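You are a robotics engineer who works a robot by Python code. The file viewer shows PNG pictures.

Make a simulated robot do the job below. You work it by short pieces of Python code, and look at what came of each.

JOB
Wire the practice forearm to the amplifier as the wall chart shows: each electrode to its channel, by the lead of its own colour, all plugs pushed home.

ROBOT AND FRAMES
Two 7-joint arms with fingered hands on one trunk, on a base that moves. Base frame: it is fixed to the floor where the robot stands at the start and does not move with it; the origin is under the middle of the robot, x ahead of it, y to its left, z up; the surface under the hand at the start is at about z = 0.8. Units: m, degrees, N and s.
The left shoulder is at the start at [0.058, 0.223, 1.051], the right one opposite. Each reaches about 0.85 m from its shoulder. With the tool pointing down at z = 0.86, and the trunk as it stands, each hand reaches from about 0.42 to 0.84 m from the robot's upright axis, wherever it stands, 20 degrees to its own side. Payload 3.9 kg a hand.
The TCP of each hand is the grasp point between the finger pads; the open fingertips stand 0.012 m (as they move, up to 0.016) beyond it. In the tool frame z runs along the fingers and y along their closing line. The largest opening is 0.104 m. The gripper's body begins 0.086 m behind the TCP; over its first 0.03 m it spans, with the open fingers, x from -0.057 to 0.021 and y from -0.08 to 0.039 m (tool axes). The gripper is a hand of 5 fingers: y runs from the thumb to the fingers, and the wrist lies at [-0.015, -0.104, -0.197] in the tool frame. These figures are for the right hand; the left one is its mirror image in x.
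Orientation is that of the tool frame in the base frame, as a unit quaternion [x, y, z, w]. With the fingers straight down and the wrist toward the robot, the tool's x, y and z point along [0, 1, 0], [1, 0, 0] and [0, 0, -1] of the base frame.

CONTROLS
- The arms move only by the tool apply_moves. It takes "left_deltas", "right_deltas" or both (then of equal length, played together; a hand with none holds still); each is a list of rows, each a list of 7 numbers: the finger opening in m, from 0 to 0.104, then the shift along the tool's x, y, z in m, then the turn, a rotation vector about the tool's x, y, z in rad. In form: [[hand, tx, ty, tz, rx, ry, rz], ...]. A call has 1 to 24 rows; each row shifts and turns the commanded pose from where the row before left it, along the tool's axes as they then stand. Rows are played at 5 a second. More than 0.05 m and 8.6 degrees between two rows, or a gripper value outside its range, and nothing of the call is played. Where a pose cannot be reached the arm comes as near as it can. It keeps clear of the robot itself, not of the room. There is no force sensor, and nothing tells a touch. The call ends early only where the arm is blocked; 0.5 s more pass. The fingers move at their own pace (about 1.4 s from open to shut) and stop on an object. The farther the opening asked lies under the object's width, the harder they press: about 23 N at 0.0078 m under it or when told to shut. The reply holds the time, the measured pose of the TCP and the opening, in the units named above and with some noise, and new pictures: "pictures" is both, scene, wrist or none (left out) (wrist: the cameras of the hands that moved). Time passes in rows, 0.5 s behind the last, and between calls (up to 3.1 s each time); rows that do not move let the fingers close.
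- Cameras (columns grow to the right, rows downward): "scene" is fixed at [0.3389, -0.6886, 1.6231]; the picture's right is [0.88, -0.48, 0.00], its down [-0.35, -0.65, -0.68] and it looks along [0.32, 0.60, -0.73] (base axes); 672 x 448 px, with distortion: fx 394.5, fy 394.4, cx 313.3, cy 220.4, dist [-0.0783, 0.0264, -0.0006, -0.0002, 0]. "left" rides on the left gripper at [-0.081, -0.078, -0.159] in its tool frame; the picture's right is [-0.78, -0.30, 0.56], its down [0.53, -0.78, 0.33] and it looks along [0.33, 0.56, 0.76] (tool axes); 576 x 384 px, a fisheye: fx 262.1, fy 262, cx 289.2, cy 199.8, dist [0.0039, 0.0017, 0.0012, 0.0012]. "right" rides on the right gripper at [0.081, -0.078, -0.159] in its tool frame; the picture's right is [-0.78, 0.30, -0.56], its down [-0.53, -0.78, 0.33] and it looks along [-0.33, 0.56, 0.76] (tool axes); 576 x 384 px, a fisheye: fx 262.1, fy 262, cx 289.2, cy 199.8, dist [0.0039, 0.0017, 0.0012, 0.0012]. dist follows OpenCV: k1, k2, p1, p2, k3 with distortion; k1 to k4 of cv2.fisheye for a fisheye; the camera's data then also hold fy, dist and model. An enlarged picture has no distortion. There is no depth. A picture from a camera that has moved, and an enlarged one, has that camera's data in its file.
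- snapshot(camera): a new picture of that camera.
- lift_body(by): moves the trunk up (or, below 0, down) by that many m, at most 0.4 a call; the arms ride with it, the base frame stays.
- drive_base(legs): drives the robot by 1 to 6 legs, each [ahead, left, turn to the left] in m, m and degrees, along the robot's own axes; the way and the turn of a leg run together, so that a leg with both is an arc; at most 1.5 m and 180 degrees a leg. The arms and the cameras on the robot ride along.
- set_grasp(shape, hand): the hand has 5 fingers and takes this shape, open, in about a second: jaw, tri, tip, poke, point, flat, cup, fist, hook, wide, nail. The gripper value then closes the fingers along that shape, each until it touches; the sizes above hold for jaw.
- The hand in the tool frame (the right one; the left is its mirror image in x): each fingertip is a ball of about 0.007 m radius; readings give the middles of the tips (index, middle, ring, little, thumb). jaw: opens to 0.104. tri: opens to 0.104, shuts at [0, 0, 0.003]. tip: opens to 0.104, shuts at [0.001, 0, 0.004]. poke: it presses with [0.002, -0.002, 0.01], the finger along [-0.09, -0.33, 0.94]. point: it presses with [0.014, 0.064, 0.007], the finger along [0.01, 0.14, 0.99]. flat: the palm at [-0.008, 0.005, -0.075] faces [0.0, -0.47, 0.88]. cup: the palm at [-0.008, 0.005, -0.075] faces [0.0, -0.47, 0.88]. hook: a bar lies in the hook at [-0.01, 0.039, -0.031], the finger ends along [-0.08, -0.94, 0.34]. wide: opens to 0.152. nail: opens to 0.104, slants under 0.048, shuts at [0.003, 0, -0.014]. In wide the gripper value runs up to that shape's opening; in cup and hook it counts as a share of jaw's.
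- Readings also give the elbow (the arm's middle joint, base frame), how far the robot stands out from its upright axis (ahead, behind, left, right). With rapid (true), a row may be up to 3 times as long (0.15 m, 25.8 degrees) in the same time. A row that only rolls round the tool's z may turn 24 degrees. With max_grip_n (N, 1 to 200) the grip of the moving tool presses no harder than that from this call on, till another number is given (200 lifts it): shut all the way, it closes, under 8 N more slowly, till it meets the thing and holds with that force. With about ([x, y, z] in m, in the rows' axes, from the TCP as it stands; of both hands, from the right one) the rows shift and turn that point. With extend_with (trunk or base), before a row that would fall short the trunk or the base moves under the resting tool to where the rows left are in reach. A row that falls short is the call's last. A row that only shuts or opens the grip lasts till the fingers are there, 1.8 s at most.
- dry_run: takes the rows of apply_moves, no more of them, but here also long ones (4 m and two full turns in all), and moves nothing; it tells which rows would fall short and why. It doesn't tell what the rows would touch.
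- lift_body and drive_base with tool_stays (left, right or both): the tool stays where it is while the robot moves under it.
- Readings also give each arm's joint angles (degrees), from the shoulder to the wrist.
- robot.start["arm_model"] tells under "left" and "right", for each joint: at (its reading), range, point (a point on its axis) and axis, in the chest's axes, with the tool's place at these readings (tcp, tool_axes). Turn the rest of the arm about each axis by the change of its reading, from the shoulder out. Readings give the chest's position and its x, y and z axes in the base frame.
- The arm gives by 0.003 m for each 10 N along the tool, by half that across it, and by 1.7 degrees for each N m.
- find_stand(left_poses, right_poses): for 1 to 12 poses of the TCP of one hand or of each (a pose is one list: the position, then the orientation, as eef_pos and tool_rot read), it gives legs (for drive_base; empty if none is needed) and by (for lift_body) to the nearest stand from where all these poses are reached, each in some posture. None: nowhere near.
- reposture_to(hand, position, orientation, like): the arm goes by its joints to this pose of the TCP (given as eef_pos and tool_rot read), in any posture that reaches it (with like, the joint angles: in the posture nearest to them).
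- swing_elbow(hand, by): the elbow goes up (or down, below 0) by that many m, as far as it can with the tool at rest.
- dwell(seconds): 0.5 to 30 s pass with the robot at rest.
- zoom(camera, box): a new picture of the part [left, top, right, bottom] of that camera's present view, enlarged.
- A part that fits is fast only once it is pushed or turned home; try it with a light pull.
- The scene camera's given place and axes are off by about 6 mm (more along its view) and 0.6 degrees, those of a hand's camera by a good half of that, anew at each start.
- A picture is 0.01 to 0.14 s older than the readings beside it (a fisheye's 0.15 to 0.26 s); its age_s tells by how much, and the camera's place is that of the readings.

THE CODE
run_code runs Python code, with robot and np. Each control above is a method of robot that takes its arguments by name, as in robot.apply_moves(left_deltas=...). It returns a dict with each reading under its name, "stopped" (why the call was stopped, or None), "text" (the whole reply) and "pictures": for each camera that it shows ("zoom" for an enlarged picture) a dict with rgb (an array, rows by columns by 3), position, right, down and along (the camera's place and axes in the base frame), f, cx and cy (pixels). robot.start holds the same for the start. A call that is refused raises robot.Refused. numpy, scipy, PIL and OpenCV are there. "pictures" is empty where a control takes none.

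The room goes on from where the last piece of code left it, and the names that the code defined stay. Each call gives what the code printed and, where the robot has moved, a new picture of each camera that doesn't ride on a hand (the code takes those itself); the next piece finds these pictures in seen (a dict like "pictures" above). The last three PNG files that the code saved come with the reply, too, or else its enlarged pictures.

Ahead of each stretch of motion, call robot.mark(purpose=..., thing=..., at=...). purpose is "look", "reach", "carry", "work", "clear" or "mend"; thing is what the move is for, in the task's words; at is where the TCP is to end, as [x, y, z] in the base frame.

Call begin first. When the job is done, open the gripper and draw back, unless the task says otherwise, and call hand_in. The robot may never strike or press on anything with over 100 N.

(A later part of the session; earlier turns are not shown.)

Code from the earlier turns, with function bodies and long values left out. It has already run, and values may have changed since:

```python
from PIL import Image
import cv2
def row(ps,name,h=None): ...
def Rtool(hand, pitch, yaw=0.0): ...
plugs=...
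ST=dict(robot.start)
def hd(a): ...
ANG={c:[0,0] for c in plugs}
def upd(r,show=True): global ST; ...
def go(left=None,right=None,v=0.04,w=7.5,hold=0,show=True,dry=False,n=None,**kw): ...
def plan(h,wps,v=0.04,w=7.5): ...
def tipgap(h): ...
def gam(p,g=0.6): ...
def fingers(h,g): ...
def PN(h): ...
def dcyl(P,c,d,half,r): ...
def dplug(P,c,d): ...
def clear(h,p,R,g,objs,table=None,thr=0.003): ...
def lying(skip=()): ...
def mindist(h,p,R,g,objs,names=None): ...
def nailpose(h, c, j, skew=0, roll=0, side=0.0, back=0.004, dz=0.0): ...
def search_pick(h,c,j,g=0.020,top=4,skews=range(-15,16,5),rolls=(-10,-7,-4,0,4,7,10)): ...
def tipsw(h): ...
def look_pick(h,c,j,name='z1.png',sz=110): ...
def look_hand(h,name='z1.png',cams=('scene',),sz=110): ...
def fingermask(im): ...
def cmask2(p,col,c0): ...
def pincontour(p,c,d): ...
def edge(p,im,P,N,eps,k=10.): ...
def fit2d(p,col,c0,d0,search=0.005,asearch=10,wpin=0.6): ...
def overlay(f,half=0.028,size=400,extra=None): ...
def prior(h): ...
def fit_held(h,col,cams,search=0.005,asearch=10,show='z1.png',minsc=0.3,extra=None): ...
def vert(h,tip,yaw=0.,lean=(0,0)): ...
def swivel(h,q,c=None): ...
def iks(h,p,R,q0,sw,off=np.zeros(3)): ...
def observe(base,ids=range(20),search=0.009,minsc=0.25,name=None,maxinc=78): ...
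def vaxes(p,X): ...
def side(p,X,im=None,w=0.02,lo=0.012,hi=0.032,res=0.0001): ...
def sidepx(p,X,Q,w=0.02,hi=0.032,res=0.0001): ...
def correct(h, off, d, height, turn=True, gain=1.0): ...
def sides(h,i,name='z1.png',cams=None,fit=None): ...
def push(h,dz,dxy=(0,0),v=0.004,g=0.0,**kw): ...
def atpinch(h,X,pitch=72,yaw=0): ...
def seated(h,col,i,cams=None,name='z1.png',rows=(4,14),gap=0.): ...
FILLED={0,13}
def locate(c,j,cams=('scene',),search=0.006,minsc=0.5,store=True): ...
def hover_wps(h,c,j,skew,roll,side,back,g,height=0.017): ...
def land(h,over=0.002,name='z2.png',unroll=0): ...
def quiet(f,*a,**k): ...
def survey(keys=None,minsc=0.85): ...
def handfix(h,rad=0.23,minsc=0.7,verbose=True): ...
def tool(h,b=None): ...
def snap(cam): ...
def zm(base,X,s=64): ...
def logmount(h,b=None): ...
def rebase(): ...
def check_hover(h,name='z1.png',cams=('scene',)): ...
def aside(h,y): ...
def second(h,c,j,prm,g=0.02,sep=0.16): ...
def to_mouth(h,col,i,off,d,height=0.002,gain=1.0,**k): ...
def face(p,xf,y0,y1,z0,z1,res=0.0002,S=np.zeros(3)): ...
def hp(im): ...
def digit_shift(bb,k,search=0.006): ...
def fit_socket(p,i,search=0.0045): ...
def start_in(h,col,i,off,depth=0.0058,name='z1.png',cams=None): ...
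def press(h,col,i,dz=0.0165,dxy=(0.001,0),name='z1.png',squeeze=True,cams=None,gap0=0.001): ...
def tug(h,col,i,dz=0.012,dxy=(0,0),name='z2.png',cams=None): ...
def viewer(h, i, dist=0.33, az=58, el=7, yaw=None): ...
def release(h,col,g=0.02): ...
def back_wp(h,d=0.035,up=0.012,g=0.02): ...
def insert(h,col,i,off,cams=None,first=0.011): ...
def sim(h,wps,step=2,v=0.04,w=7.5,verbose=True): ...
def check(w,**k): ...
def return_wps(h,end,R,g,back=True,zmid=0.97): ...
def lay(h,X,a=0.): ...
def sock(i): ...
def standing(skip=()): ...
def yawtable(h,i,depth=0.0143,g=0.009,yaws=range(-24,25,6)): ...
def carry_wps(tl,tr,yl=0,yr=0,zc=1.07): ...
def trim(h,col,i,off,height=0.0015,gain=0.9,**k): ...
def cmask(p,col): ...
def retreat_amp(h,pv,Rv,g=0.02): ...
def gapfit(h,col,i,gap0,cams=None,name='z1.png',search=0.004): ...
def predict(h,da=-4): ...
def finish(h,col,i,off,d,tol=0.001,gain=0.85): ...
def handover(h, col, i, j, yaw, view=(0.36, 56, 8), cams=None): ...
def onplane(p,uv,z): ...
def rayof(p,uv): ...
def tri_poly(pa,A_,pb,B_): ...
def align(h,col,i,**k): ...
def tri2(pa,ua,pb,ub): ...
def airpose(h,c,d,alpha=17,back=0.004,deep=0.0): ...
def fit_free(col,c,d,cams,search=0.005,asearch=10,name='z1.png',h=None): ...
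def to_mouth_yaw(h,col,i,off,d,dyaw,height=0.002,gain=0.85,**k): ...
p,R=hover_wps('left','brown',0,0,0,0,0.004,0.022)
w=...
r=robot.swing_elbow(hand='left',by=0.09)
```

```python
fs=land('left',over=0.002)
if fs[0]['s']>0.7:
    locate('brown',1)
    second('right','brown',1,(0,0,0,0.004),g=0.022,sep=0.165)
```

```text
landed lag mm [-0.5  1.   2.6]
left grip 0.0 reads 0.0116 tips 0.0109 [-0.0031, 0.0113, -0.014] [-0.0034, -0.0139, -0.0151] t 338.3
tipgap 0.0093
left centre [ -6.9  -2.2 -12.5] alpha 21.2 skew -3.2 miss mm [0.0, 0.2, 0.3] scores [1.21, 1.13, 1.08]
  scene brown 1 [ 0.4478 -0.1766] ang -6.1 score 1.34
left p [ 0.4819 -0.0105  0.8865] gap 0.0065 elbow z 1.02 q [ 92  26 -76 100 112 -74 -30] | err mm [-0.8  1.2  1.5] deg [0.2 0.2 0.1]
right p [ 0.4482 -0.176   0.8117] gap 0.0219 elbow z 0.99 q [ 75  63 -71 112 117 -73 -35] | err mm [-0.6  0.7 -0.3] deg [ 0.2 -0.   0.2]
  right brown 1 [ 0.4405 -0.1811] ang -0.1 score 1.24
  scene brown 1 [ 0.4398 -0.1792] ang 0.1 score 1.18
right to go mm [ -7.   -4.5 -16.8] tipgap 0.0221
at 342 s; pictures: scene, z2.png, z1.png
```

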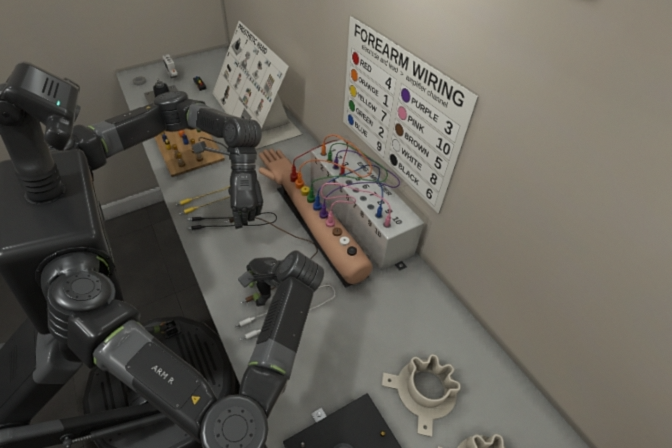

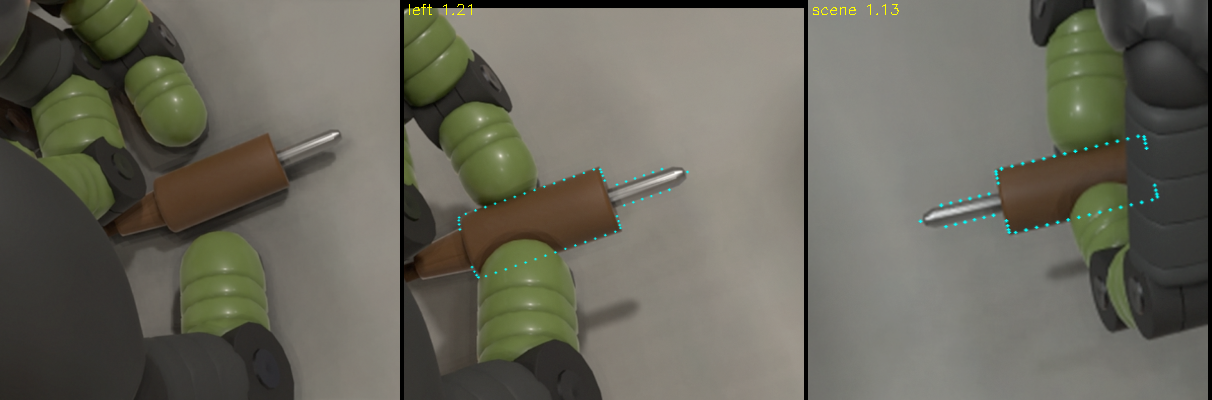

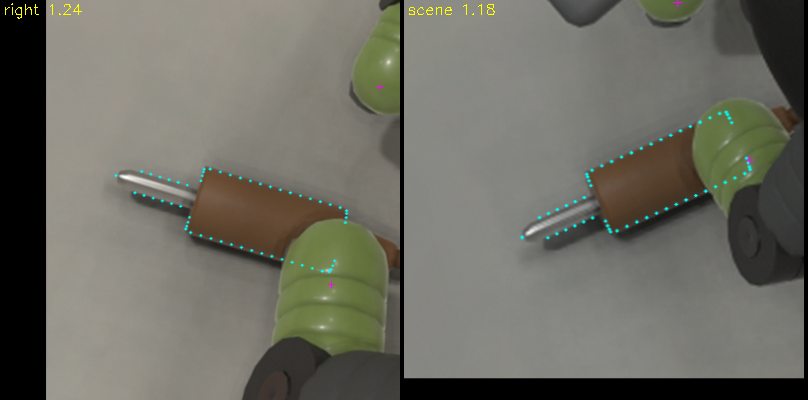

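```python
fs=land('right',over=0.0027)
predict('left'); predict('right',-6)
yawtable('left',14); yawtable('right',7)
zs=zm(snap('scene'),np.array([0.77,-0.08,0.95]),90); Image.fromarray(gam(zs,0.7)).save('z1.png')
```

```text
landed lag mm [-2.   1.   1.2]
right grip 0.0 reads 0.0113 tips 0.0111 [0.0038, 0.0114, -0.0133] [0.0028, -0.0139, -0.0151] t 344.1
tipgap 0.0088
right centre [ 5.5 -0.3 -9.3] alpha 20.9 skew -2.3 miss mm [0.2, 1.1, 0.2] scores [1.21, 1.13, 1.21]
left 14 {-24: -11.7, -18: -12.8, -12: -13.3, -6: -12.5, 0: -9.0, 6: -5.4, 12: -1.9, 18: 1.6, 24: 5.0}
right 7 {-24: -10.6, -18: -11.2, -12: -8.6, -6: -5.9, 0: -3.7, 6: -1.2, 12: 1.6, 18: 4.5, 24: 7.4}
at 346 s; pictures: scene, z2.png, z1.png
```

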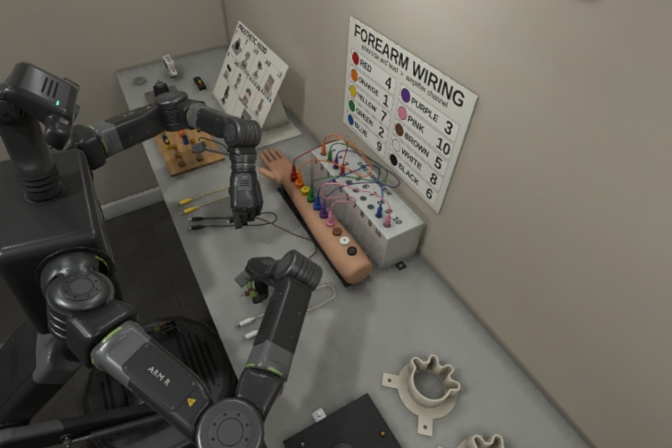

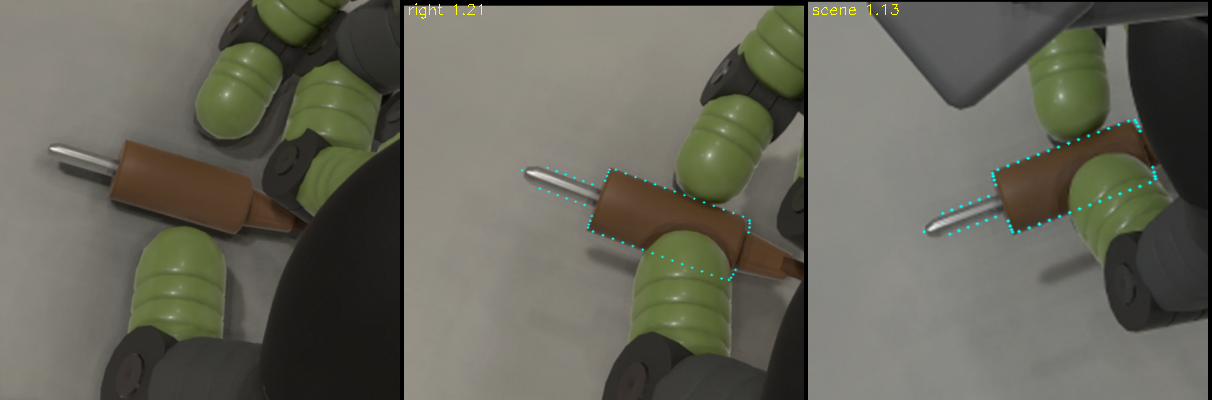

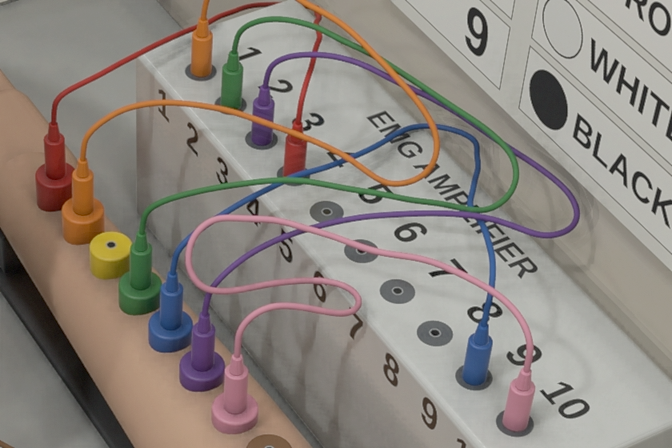

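```python
def carry2(tl,tr,yl,yr):
    w=carry_wps(tl,tr,yl,yr)
    for h in w:
        L=w[h]; L[1]=(np.array([0.50,L[1][0][1],1.025]),)+L[1][1:]; L[2]=(np.array([min(0.615,L[2][0][0]),L[2][0][1],1.075]),)+L[2][1:]
    return w
def spacing(w,v=0.036,ww=6.5):
    pl={h:plan(h,w[h],v,ww) for h in w}; print([ (np.round(pl['left'][0](u)[0]-pl['right'][0](u)[0],2).tolist()) for u in np.linspace(0.1,1,10)])
w=carry2(sock(14)+[-0.004,0,0.065],np.array([0.668,-0.205,0.967]),18,10)
for h in w: print(h,[np.round(x[0],3) for x in w[h]])
oL=sim('left',w['left']);oR=sim('right',w['right']); spacing(w)
assert oL[:,10].min()>0.945 and oR[:,10].min()>0.91 and oL[:,5].max()<-20 and oR[:,5].max()<-20
robot.mark(purpose='carry',thing='brown lead, plug to channel 5',at=list(w['left'][-1][0]))
go(**w,v=0.034,w=6)
fs=fit_held('left','brown',['right'],show=None)
X=np.array([0.775,-0.075,0.96])
bs=snap('scene'); bl=snap('left'); br=snap('right')
zl=zm(bl,X,200); zr=zm(br,X,170); zs=zm(bs,X,80)
row([gam(zl,0.7),gam(zr,0.7)],'z1.png'); row([gam(zs,0.7)],'z2.png')
```

```text
left [array([ 0.503, -0.013,  0.955]), array([ 0.5  , -0.029,  1.025]), array([ 0.615, -0.046,  1.075]), array([ 0.793, -0.049,  1.025])]
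right [array([ 0.462, -0.182,  0.893]), array([ 0.5  , -0.191,  1.025]), array([ 0.615, -0.201,  1.075]), array([ 0.679, -0.203,  0.997])]
left end q [108.  11. -95.  83.  22. -51.   6.] j6 max -51 j5 22..115 j7 -28..10 max err mm 0.0 lowest elbow [0.45 0.35 1.04] max step 8
right end q [  68.   67.  -51.  111.  104.  -26. -100.] j6 max -26 j5 100..117 j7 -100..-33 max err mm 0.0 lowest elbow [ 0.27 -0.51  0.99] max step 14
[[0.04, 0.17, 0.07], [0.03, 0.17, 0.06], [0.02, 0.16, 0.04], [0.01, 0.16, 0.02], [0.01, 0.16, 0.01], [0.03, 0.15, 0.01], [0.04, 0.15, 0.01], [0.05, 0.15, -0.0], [0.08, 0.15, 0.0], [0.11, 0.15, 0.03]]
left p [ 0.7916 -0.047   1.0257] gap 0.0059 elbow z 1.10 q [110  12 -96  85  23 -51   8] | err mm [-1.8  2.5  0.6] deg [-0.  -0.1  0.1]
right p [ 0.677  -0.2031  0.9973] gap 0.0060 elbow z 0.99 q [  69   68  -51  112  104  -25 -100] | err mm [-1.7 -0.2  0. ] deg [ 0.1 -0.2  0.2]
left centre [ -7.7  -3.4 -13.2] alpha 17.3 skew -1.3 miss mm [0.1, 0.5] scores [1.08, 0.87]
at 351 s; pictures: scene, z1.png, z2.png
```

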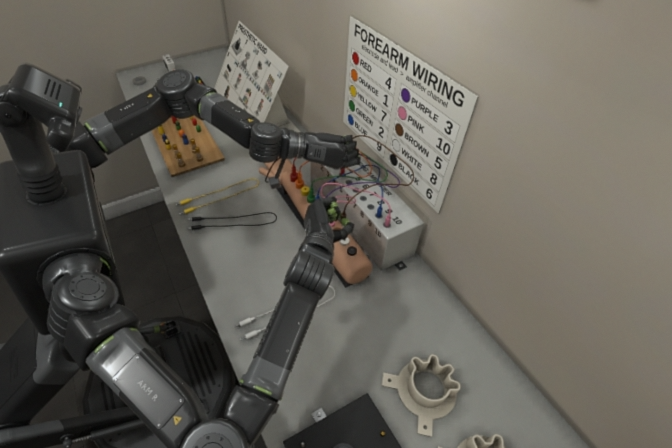

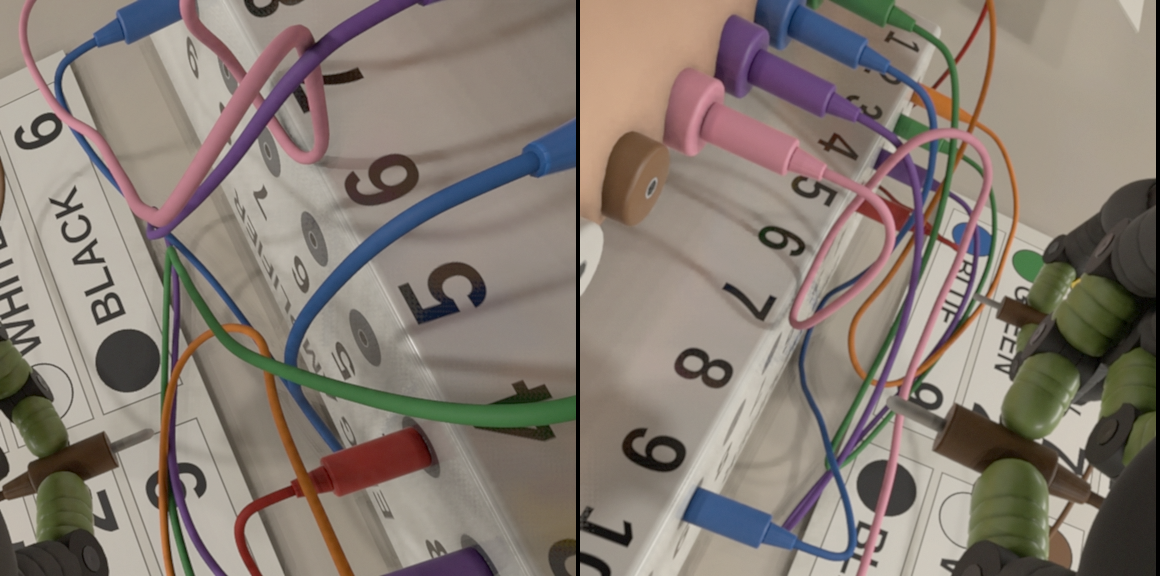

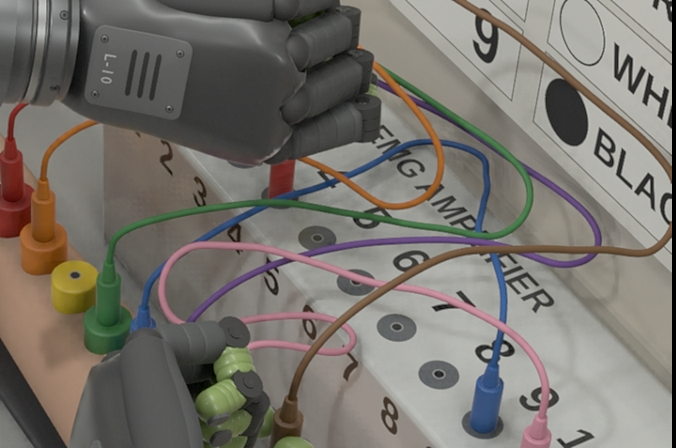

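```python
PL=dict(green=[(576,408),(500,415),(420,407),(340,390),(280,370),(235,348),(205,310),(180,265),(170,245)],
blue=[(530,160),(470,185),(410,215),(360,250),(320,295),(295,345),(292,375),(310,415),(335,445)],
purple=[(400,5),(340,35),(290,85),(240,150),(200,200),(165,230)],
pink=[(300,35),(270,65),(230,130),(190,190),(160,220),(135,200),(100,145),(65,120),(35,70),(25,20)],
orange=[(345,570),(320,510),(300,470),(280,410),(265,355),(240,328),(205,340),(180,375),(165,430)])
PS=dict(green=[(130,228),(170,215),(230,205),(290,204),(320,208),(350,213),(400,226),(450,235),(490,236)],
blue=[(170,262),(210,232),(260,207),(285,200),(310,192),(350,175),(390,153)],
purple=[(230,285),(280,262),(330,248),(360,244),(390,241),(450,241),(500,250)],
pink=[(180,255),(215,245),(260,248),(310,262),(360,277),(410,287),(460,302),(510,330)],
orange=[(303,162),(330,178),(365,198),(400,207),(430,195)])
PR=dict(green=[(915,30),(945,60),(955,110),(953,170),(943,230),(915,300),(880,375),(850,425),(830,465)],
blue=[(890,70),(925,100),(935,150),(925,200),(900,245),(870,270),(830,300)],
purple=[(860,118),(900,150),(915,200),(918,270),(908,330),(885,390),(855,440),(820,490)],
pink=[(950,133),(982,150),(985,195),(965,250),(935,320),(905,400),(890,480),(870,560)],
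orange=[(990,60),(975,130),(935,210),(900,260),(865,310),(852,350),(870,380),(900,383)])
CORD={}
for k in PS:
    a=tri_poly(zs,PS[k],zl,PL[k]); b=tri_poly(zs,PS[k],zr,[(u-580,v) for u,v in PR[k]]); CORD[k]=(a,b)
    print(k); print(np.round(np.c_[a[:,:3]*1e3,a[:,3],b[:,:3]*1e3,b[:,3]]).astype(int))
print([np.round(sock(i)*1e3) for i in (13,14,15,16,17)])
```

```text
green
[[ 682  -52  979    0  700  -19  945    0]
 [ 707  -43  969    1  714  -31  957    0]
 [ 737  -47  965    3  736  -48  967    0]
 [ 766  -53  959    1  758  -64  971    0]
 [ 789  -44  940    0  768  -73  971    0]
 [ 780  -79  968    0  778  -83  971    0]
 [ 850  -27  889    0  793 -100  971    0]
 [ 813 -112  966    0  811 -114  969    0]
 [ 917  -19  848    0  827 -122  968    0]]
blue
[[701 -55 953   0 704 -50 947   0]
 [724 -52 959   0 726 -49 955   0]
 [753 -48 958   0 753 -47 958   0]
 [767 -46 956   0 766 -47 957   0]
 [782 -44 953   0 781 -45 954   0]
 [810 -36 946   0 809 -37 947   0]
 [838 -28 942   5 840 -25 939   0]]
purple
[[ 713  -87  960    0  716  -83  955    0]
 [ 736  -92  968    0  737  -90  966    0]
 [ 757  -99  972    1  758  -98  971    0]
 [ 770 -103  973    3  769 -104  973    0]
 [ 782 -108  973    4  781 -109  974    0]
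 [ 807 -119  971    5  806 -121  973    0]
 [ 827 -131  966    2  824 -133  970    0]]
pink
[[ 695  -74  975    0  697  -71  972    0]
 [ 710  -79  978    2  710  -78  978    0]
 [ 728  -88  976    1  726  -90  979    0]
 [ 746 -100  969    0  740 -109  979    0]
 [ 754 -127  979    0  753 -128  980    0]
 [ 769 -142  979    0  766 -146  984    0]
 [ 778 -166  987    0  777 -168  988    0]
 [ 785 -192  989    0  786 -191  988    7]]
orange
[[785 -32 961   0 785 -32 961   0]
 [777 -66 980   0 792 -45 958   0]
 [801 -62 954   0 801 -62 955   0]
 [812 -75 955   0 811 -76 956   0]
 [822 -82 963   0 819 -86 968   0]]
[array([783., -18., 930.]), array([783., -52., 930.]), array([783., -86., 930.]), array([ 783., -120.,  930.]), array([ 783., -154.,  930.])]
at 351 s; pictures: none, as the robot has not moved
```

```python
p,R=vert('left',sock(14)+[-0.002,-0.006,0.007],19.5)
o=sim('left',[(p+[0,0,0.03],R,0),(p,R,0,0.008)])
go(left=[(p+[0,0,0.035],R,0),(p,R,0,0.008)],v=0.011,show=False)
print(tipgap('left'))
fit_held('left','brown',['right'],show='z2.png')
off_,d_=align('left','brown',14)
```

```text
left end q [104.   9. -99.  81.  17. -52.  11.] j6 max -52 j5 17..21 j7 8..11 max err mm 0.0 lowest elbow [0.47 0.26 1.07] max step 3
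0.007312496385193452
left centre [ -8.2  -3.  -12.6] alpha 15.7 skew -1.7 miss mm [0.7, 3.7] scores [0.73, 0.58]
  left: tip right of hole 4.20 mm, up 9.7 mm; socket shift [ 2.4 -0.4]
  right: tip right of hole 5.40 mm, up 3.3 mm; socket shift [-2.2  2.3]
left tip-hole mm [ 2.33 -4.83  6.61] lean deg [-2.2 -0.6] miss [3.1, 3.1] model tip [-2.3 -6.3  8.2]
at 353 s; pictures: scene, z2.png, z1.png
```

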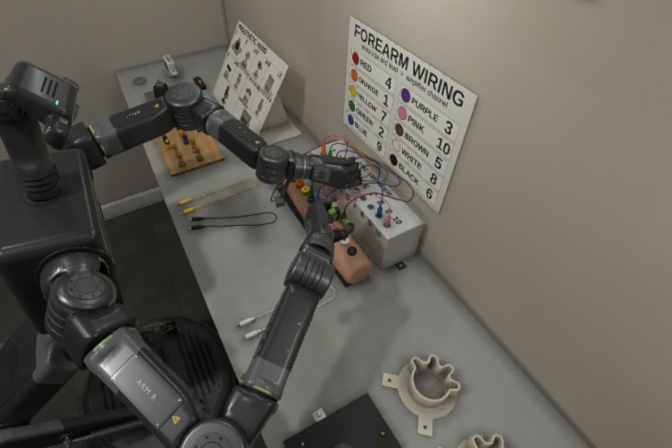

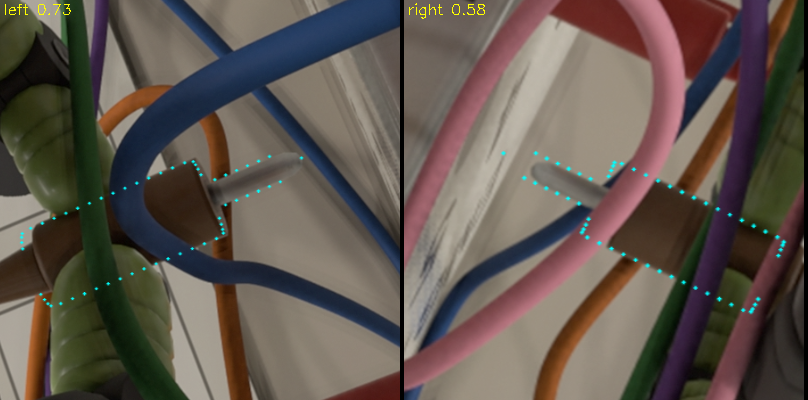

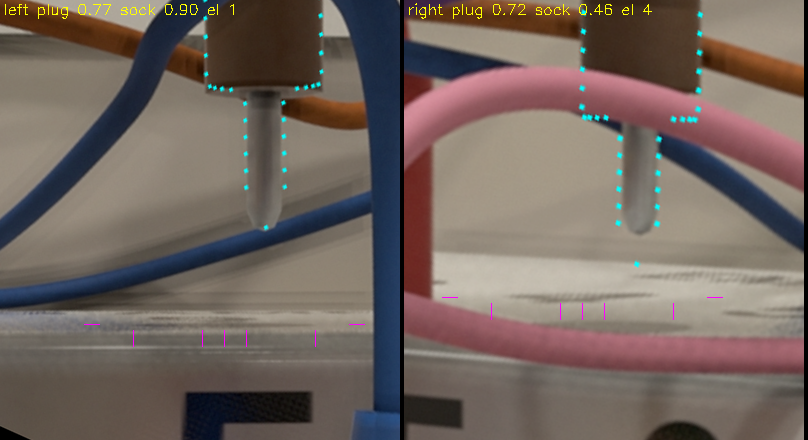

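```python
def ruler(cam,i,w=0.03,lo=0.012,hi=0.028,res=0.00006,gain=2.0,base=50,s=None,b=None):
    b=b or snap(cam); X=sock(i); dist=np.linalg.norm(X-b['position']); z=zm(b,X+[0,0,0.008],s or max(30 if cam=='scene' else 50,int(b['f']*2.4*w/dist)))
    im=side(z,X,w=w,lo=lo,hi=hi,res=res).astype(float); im=np.ascontiguousarray(np.clip((im-base)*gain,0,255).astype(np.uint8))
    for k in range(-int(w*200)*5,int(w*200)*5+1,5):
        x=int((k*0.001+w)/res); cv2.line(im,(x,im.shape[0]-14),(x,im.shape[0]),(255,0,255),1); cv2.putText(im,str(k),(x-8,im.shape[0]-18),0,0.4,(255,255,0),1)
    for k in range(-10,int(hi*1e3),5):
        y=int((hi-k*0.001)/res); cv2.line(im,(0,y),(14,y),(255,0,255),1); cv2.putText(im,str(k),(16,y+4),0,0.4,(255,255,0),1)
    return im
Image.fromarray(ruler('right',14,w=0.04,res=0.00007)).save('z1.png')
br=snap('right')
for i in (15,16):
    z=zm(br,sock(i),60); print(i,fit_socket(z,i))
```

```text
15 (array([-0.0043,  0.0026]), np.float64(0.47192861799874797), np.float64(4.588965268844469))
16 (array([-0.0001, -0.0006]), np.float64(0.7379306274482305), np.float64(4.892653316161745))
at 353 s; pictures: z1.png
```

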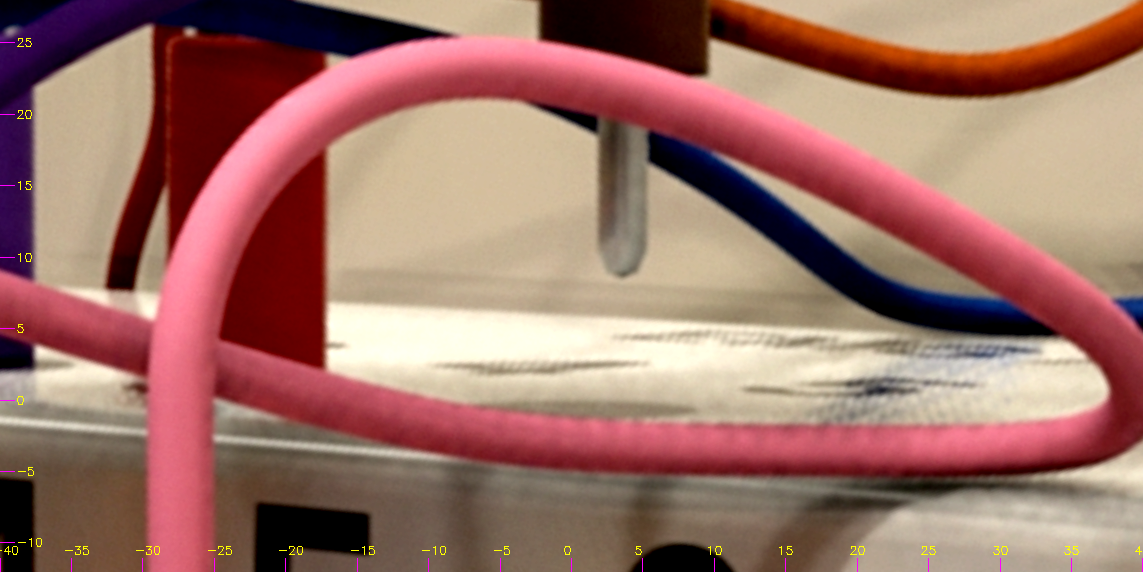

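```python
def solve(i,vals,up):
    X=sock(i); Rr=[]
    for cam in vals:
        b=snap(cam); v,r,u=vaxes(b,X); Rr.append(r[:2])
    xy=np.linalg.lstsq(np.array(Rr),np.array(list(vals.values()))/1e3,rcond=None)[0]; off=np.r_[xy,up/1e3]; print('off',np.round(off*1e3,2),np.round(Rr,2).tolist()); return off
off_=solve(14,dict(left=4.2,right=3.8),9.5)
man={'right':(-0.3,-0.6)}
off_,d_=to_mouth('left','brown',14,off_*[0.9,0.9,1],d_,height=0.002,gain=0.7,man=man)
Image.fromarray(ruler('right',14,w=0.02,res=0.00007)).save('z2.png')
```

```text
off [ 1.07 -4.29  9.5 ] [[-0.08, -1.0], [0.7, -0.71]]
  left: tip right of hole 0.20 mm, up 1.9 mm; socket shift [ 2.  -0.2]
  right: tip right of hole -0.20 mm, up 1.2 mm; socket shift [-0.3 -0.6]
left tip-hole mm [-0.62 -0.19  1.54] lean deg [-0.2 -0.1] miss [0.3, 0.3] model tip [-3.5 -1.8  0.6]
at 354 s; pictures: scene, z1.png, z2.png
```

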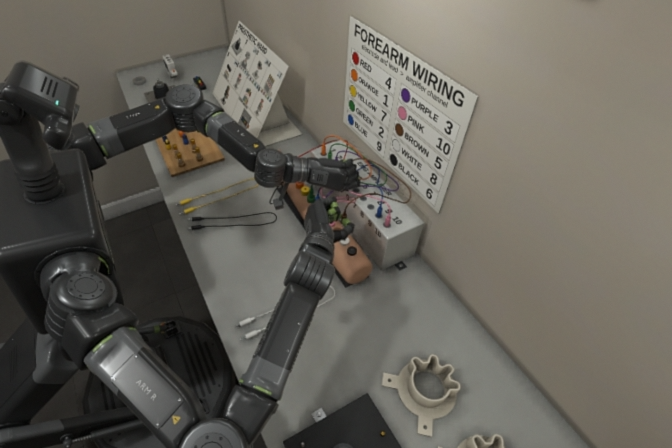

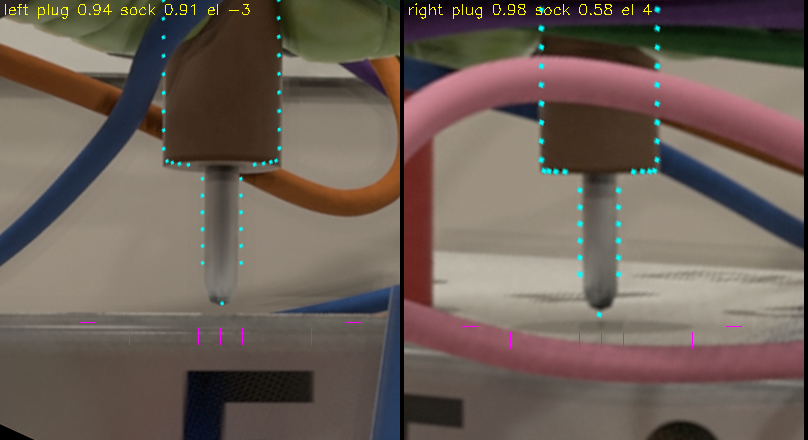

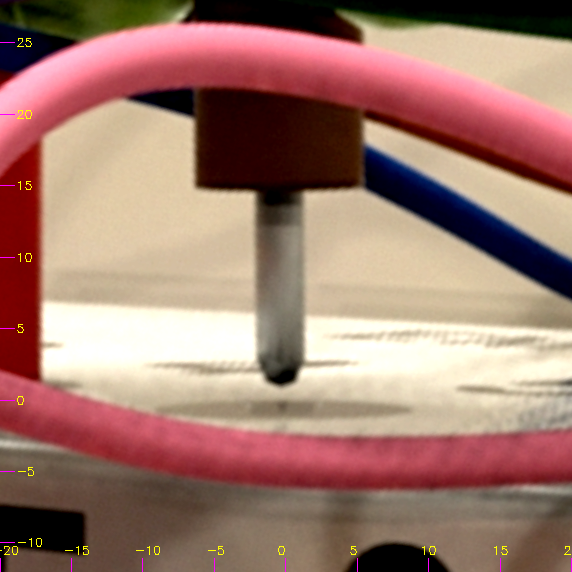

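```python
res=insert('left','brown',14,off_*[0.7,0.7,1])
```

```text
gap mm [(11.4, 0.42), (10.2, 0.56)] top leans toward x,y [-1.9 -1.3] lag [-0.8  0.7  2. ]
[-0.0041, 0.0086, -0.0129] [-0.0011, -0.0112, -0.0138]
gap mm [(5.7, 0.37), (4.6, 0.48)] top leans toward x,y [ 1.4 -0.5] lag [-2.7 -0.4  5.6]
[-0.0041, 0.0087, -0.0122] [-0.0011, -0.0112, -0.0138]
gap mm [(3.1, 0.31), (-1.4, 0.31)] top leans toward x,y [ 0.8 -0.1] lag [-1.4 -0.5  8.1]
at 358 s; pictures: scene, z1.png, z2.png
```

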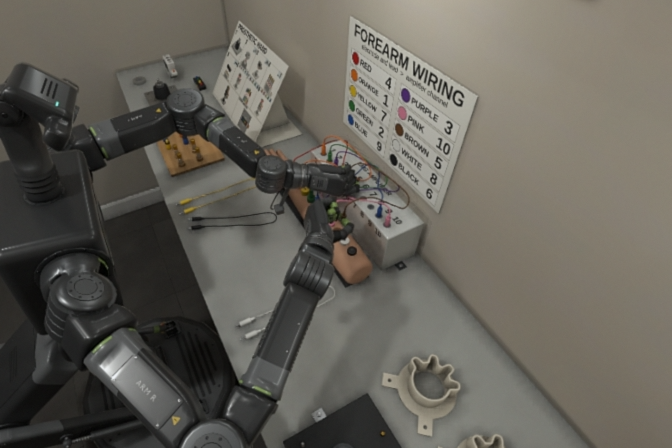

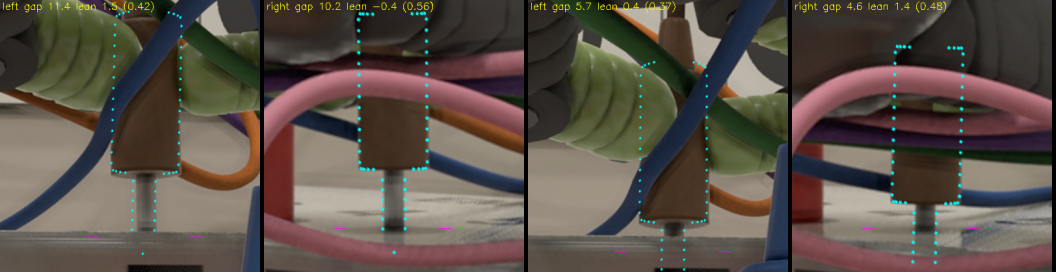

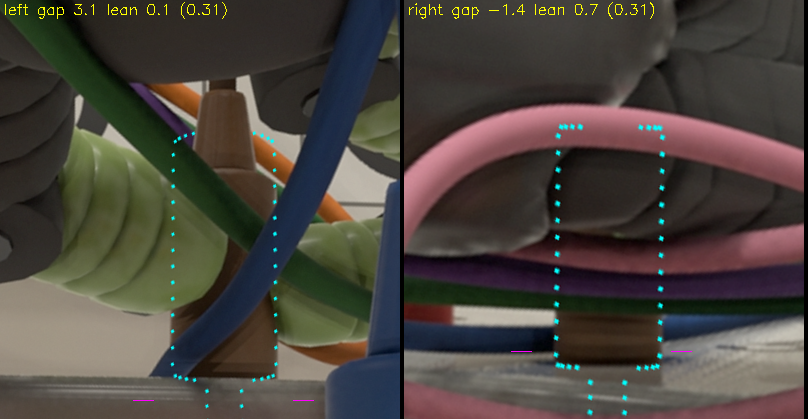

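```python
o=tug('left','brown',14,0.0115,name=None)
row([ruler('right',14,w=0.02,res=0.00007,base=20),ruler('left',14,w=0.02,res=0.00007,base=20)],'z1.png')
```

```text
gap mm [(3.9, 0.4), (0.7, 0.39)] top leans toward x,y [-0.3 -1.8] lag [-1.1  0.4  0.9]
at 360 s; pictures: scene, z1.png
```

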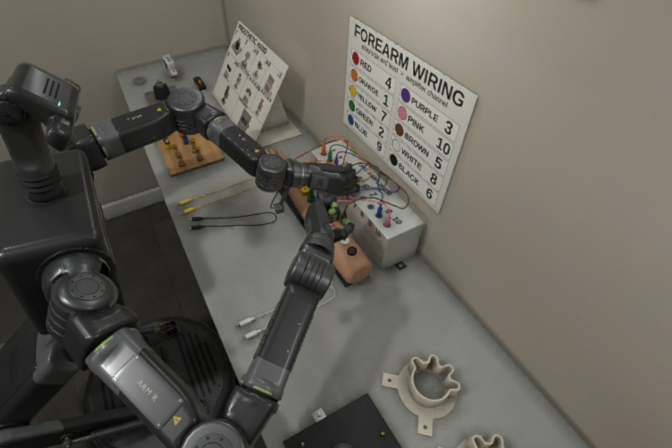

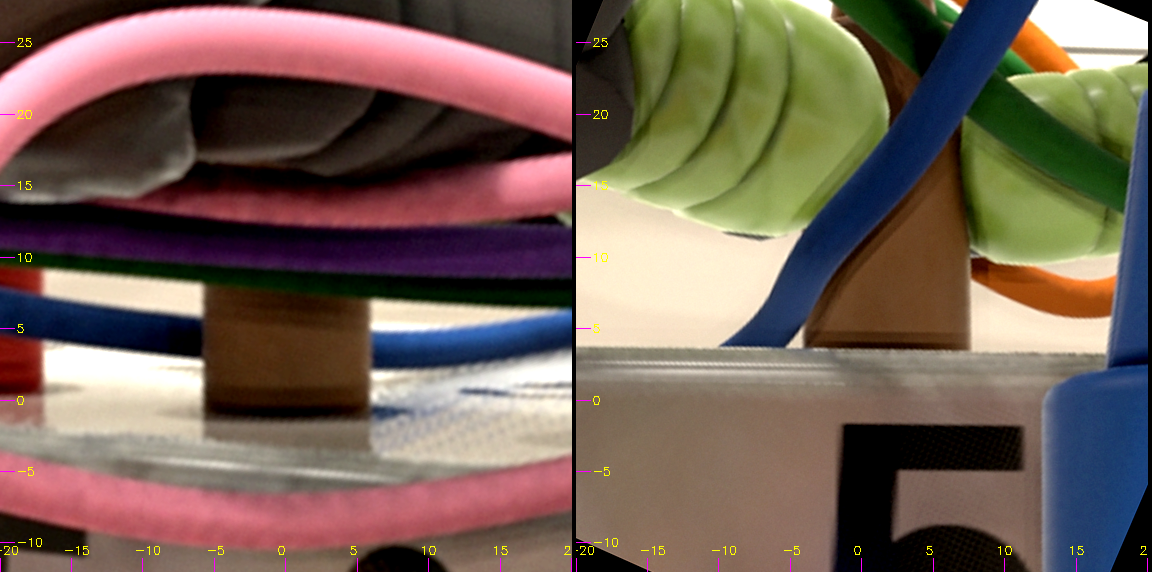

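```python
pv,Rv=viewer('left',7,0.36,56,8); o=sim('left',retreat_amp('left',pv,Rv))
pr,Rr=vert('right',sock(7)+[0,0,0.009],16); o2=sim('right',[(pr+[-0.004,0,0.03],Rr,0),(pr,Rr,0,0.012)])
print(pv,pr)
```

```text
left end q [ 109.   46. -103.  121.   20.  -24.   -1.] j6 max -20 j5 11..27 j7 -2..14 max err mm 0.0 lowest elbow [0.47 0.26 1.06] max step 13
right end q [  62.   57.  -52.  105.  108.  -25. -115.] j6 max -25 j5 105..108 j7 -115..-105 max err mm 0.0 lowest elbow [ 0.31 -0.48  0.94] max step 7
[0.6434 0.0305 0.9713] [ 0.6996 -0.1507  0.9311]
at 360 s; pictures: none, as the robot has not moved
```

```python
off_,d_=handover('left','brown',14,7,16)
Image.fromarray(gam(zm(snap('scene'),np.array([0.76,-0.09,0.95]),110),0.7)).save('z2.png')
```

```text
right centre [ 5.  -0.6 -8.7] alpha 13.2 skew 1.4 miss mm [0.1, 0.6] scores [0.83, 1.13]
left end q [ 109.   46. -102.  121.   20.  -24.   -1.] j6 max -20 j5 11..27 j7 -2..14 max err mm 0.0 lowest elbow [0.47 0.26 1.06] max step 13
right end q [  63.   57.  -53.  106.  105.  -25. -115.] j6 max -25 j5 102..105 j7 -115..-99 max err mm 0.0 lowest elbow [ 0.31 -0.48  0.95] max step 6
16 rows; ['every row is in reach']
left p [0.6414 0.0323 0.9702] gap 0.0202 elbow z 1.08 q [ 108   47 -101  122   21  -25   -3] | err mm [-2.   1.8 -1.1] deg [-0.  -0.1  0.3]
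right p [ 0.6985 -0.1496  0.9319] gap 0.0052 elbow z 0.95 q [  63   58  -54  106  105  -24 -114] | err mm [0.2 0.9 1. ] deg [ 0.3 -0.  -0.2]
right centre [ 6.  -1.2 -9.6] alpha 13.9 skew 0.9 miss mm [0.3, 1.3] scores [0.64, 1.12]
  right: tip right of hole 0.30 mm, up 9.3 mm; socket shift [ 0.1 -0.8]
  left: tip right of hole -2.20 mm, up 11.7 mm; socket shift [ 3.  -1.9]
right tip-hole mm [ 1.94  1.17 10.59] lean deg [ 1.5 -0.8] miss [1.1, 1.2] model tip [-0.5 -0.7  8.5]
at 365 s; pictures: scene, z3.png, z1.png, z2.png
```

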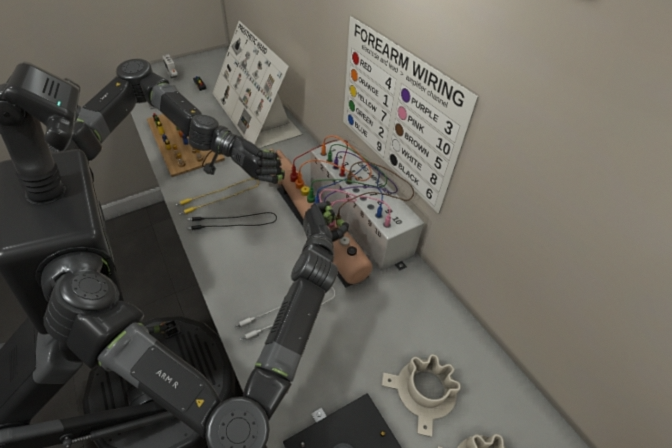

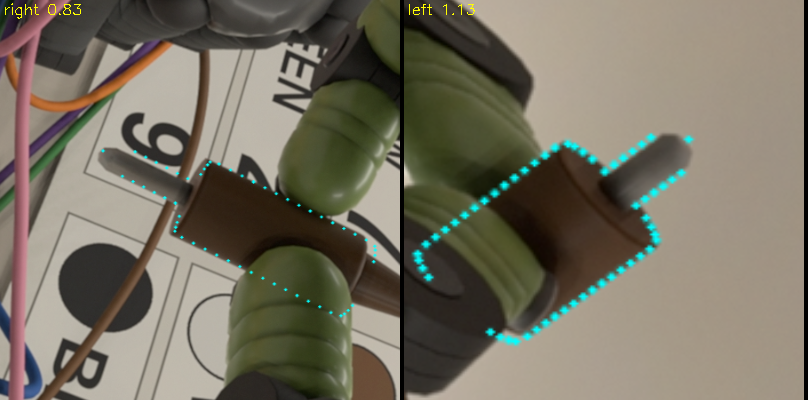

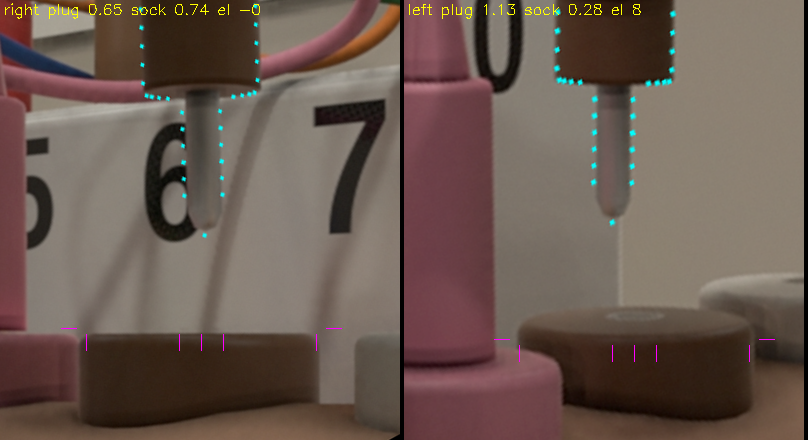

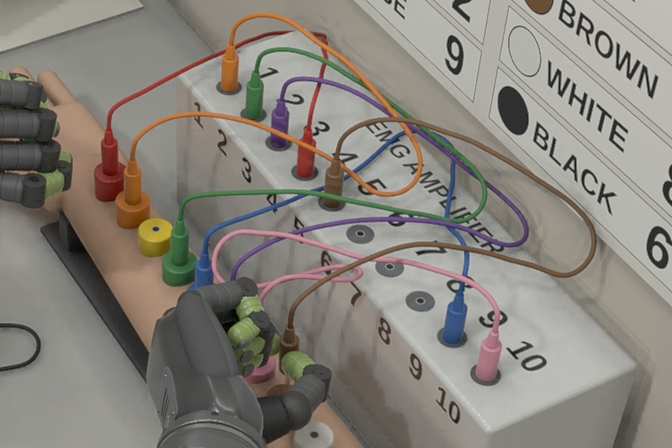

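```python
man={'left':(2.9,0.4)}
off_,d_=align('right','brown',7,man=man,name=None)
off_,d_=to_mouth('right','brown',7,off_*[0.9,0.9,1],d_,height=0.002,gain=0.8,man=man,name='z3.png')
if np.hypot(*off_[:2])<0.001: res=insert('right','brown',7,off_*[0.7,0.7,1])
```

```text
right: tip right of hole 0.30 mm, up 9.3 mm; socket shift [ 0.1 -0.8]
  left: tip right of hole -2.10 mm, up 9.4 mm; socket shift [2.9 0.4]
right tip-hole mm [1.74 1.17 9.44] lean deg [ 1.5 -0.8] miss [0.0, 0.0] model tip [-0.5 -0.7  8.5]
  right: tip right of hole -0.10 mm, up 5.4 mm; socket shift [ 0.5 -4.3]
  left: tip right of hole -2.70 mm, up 6.0 mm; socket shift [2.9 0.4]
right tip-hole mm [1.93 1.82 5.82] lean deg [0.1 0.1] miss [0.2, 0.3] model tip [-2.  -2.1  0.9]
at 366 s; pictures: scene, z3.png
```

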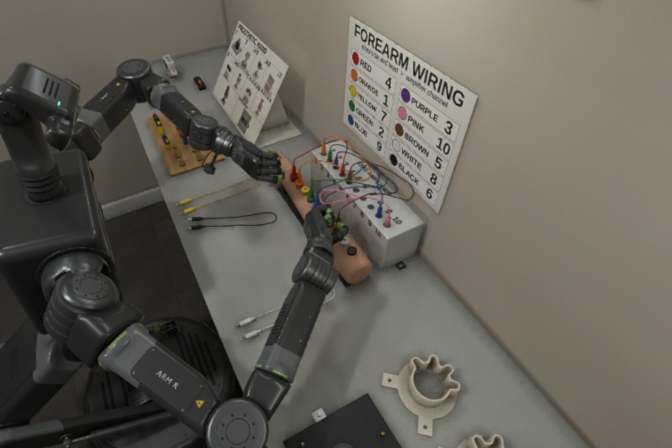

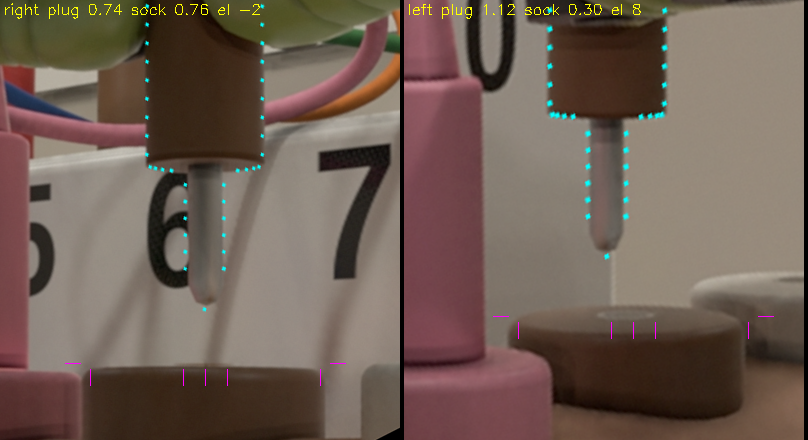

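```python
off_=solve(7,dict(right=0.05,left=-1.9),5.9)
off_,d_=trim('right','brown',7,off_,height=0.002,gain=1.0,name='z3.png')
```

```text
off [1.45 1.24 5.9 ] [[0.67, -0.74], [-0.83, -0.56]]
  right: tip right of hole 0.00 mm, up -2.0 mm; socket shift [ 0.5 -0.8]
  left: tip right of hole 1.20 mm, up -1.4 mm; socket shift [2.5 0.3]
right tip-hole mm [-0.93 -0.95 -1.77] lean deg [ 1. -2.] miss [0.3, 0.3] model tip [-3.6 -2.9 -2.8]
at 367 s; pictures: scene, z3.png
```

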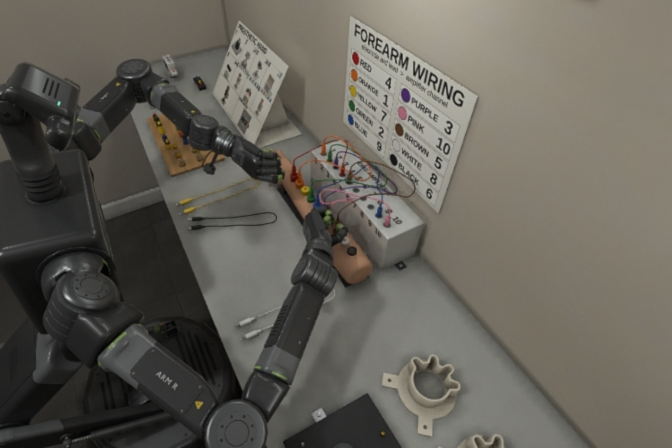

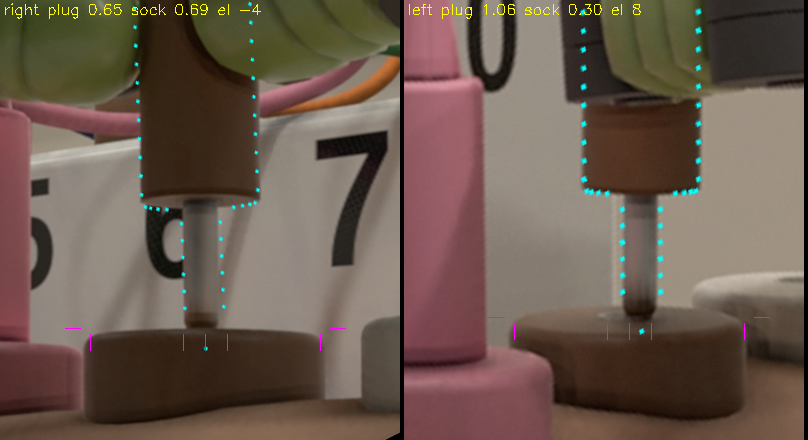

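```python
res=insert('right','brown',7,np.array([-0.0008,-0.0007,-0.0013]))
```

```text
gap mm [(10.4, 0.45), (10.6, 0.55)] top leans toward x,y [-0.9  2. ] lag [-1.3  0.6 -0.1]
[0.0028, 0.0088, -0.0125] [0.002, -0.0124, -0.0148]
gap mm [(3.6, 0.58), (4.0, 0.53)] top leans toward x,y [ 0.2 -0.1] lag [0.4 0.5 4.5]
[0.0028, 0.0088, -0.0125] [0.0014, -0.0118, -0.0158]
gap mm [(2.8, 0.36), (0.1, 0.33)] top leans toward x,y [ 1.7 -2.5] lag [0.7 1.2 8. ]
at 371 s; pictures: scene, z1.png, z2.png
```

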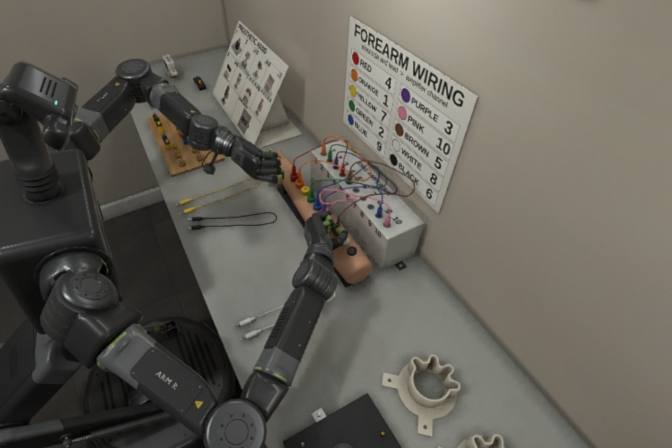

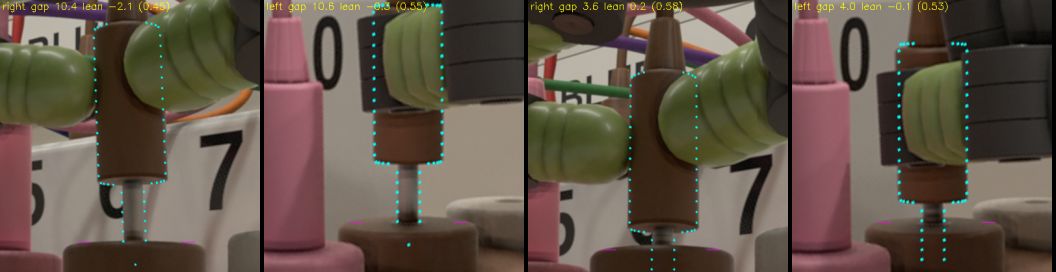

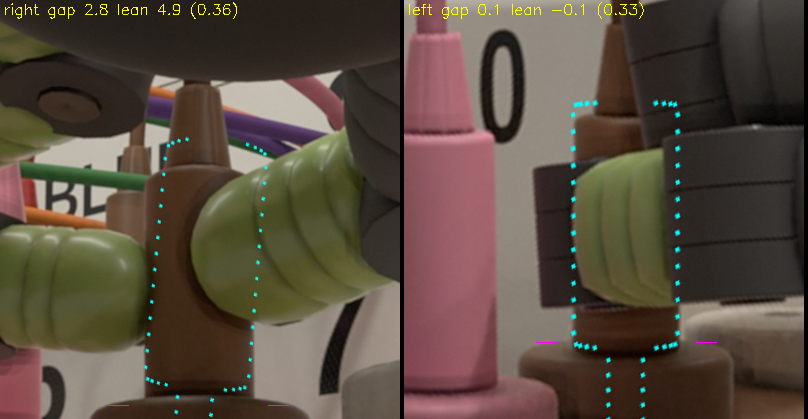

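```python
row([ruler('right',7,w=0.02,res=0.00007,base=10,gain=2.2),ruler('left',7,w=0.03,res=0.00007,base=10,gain=2.2)],'z1.png')
```

```text
at 371 s; pictures: z1.png
```

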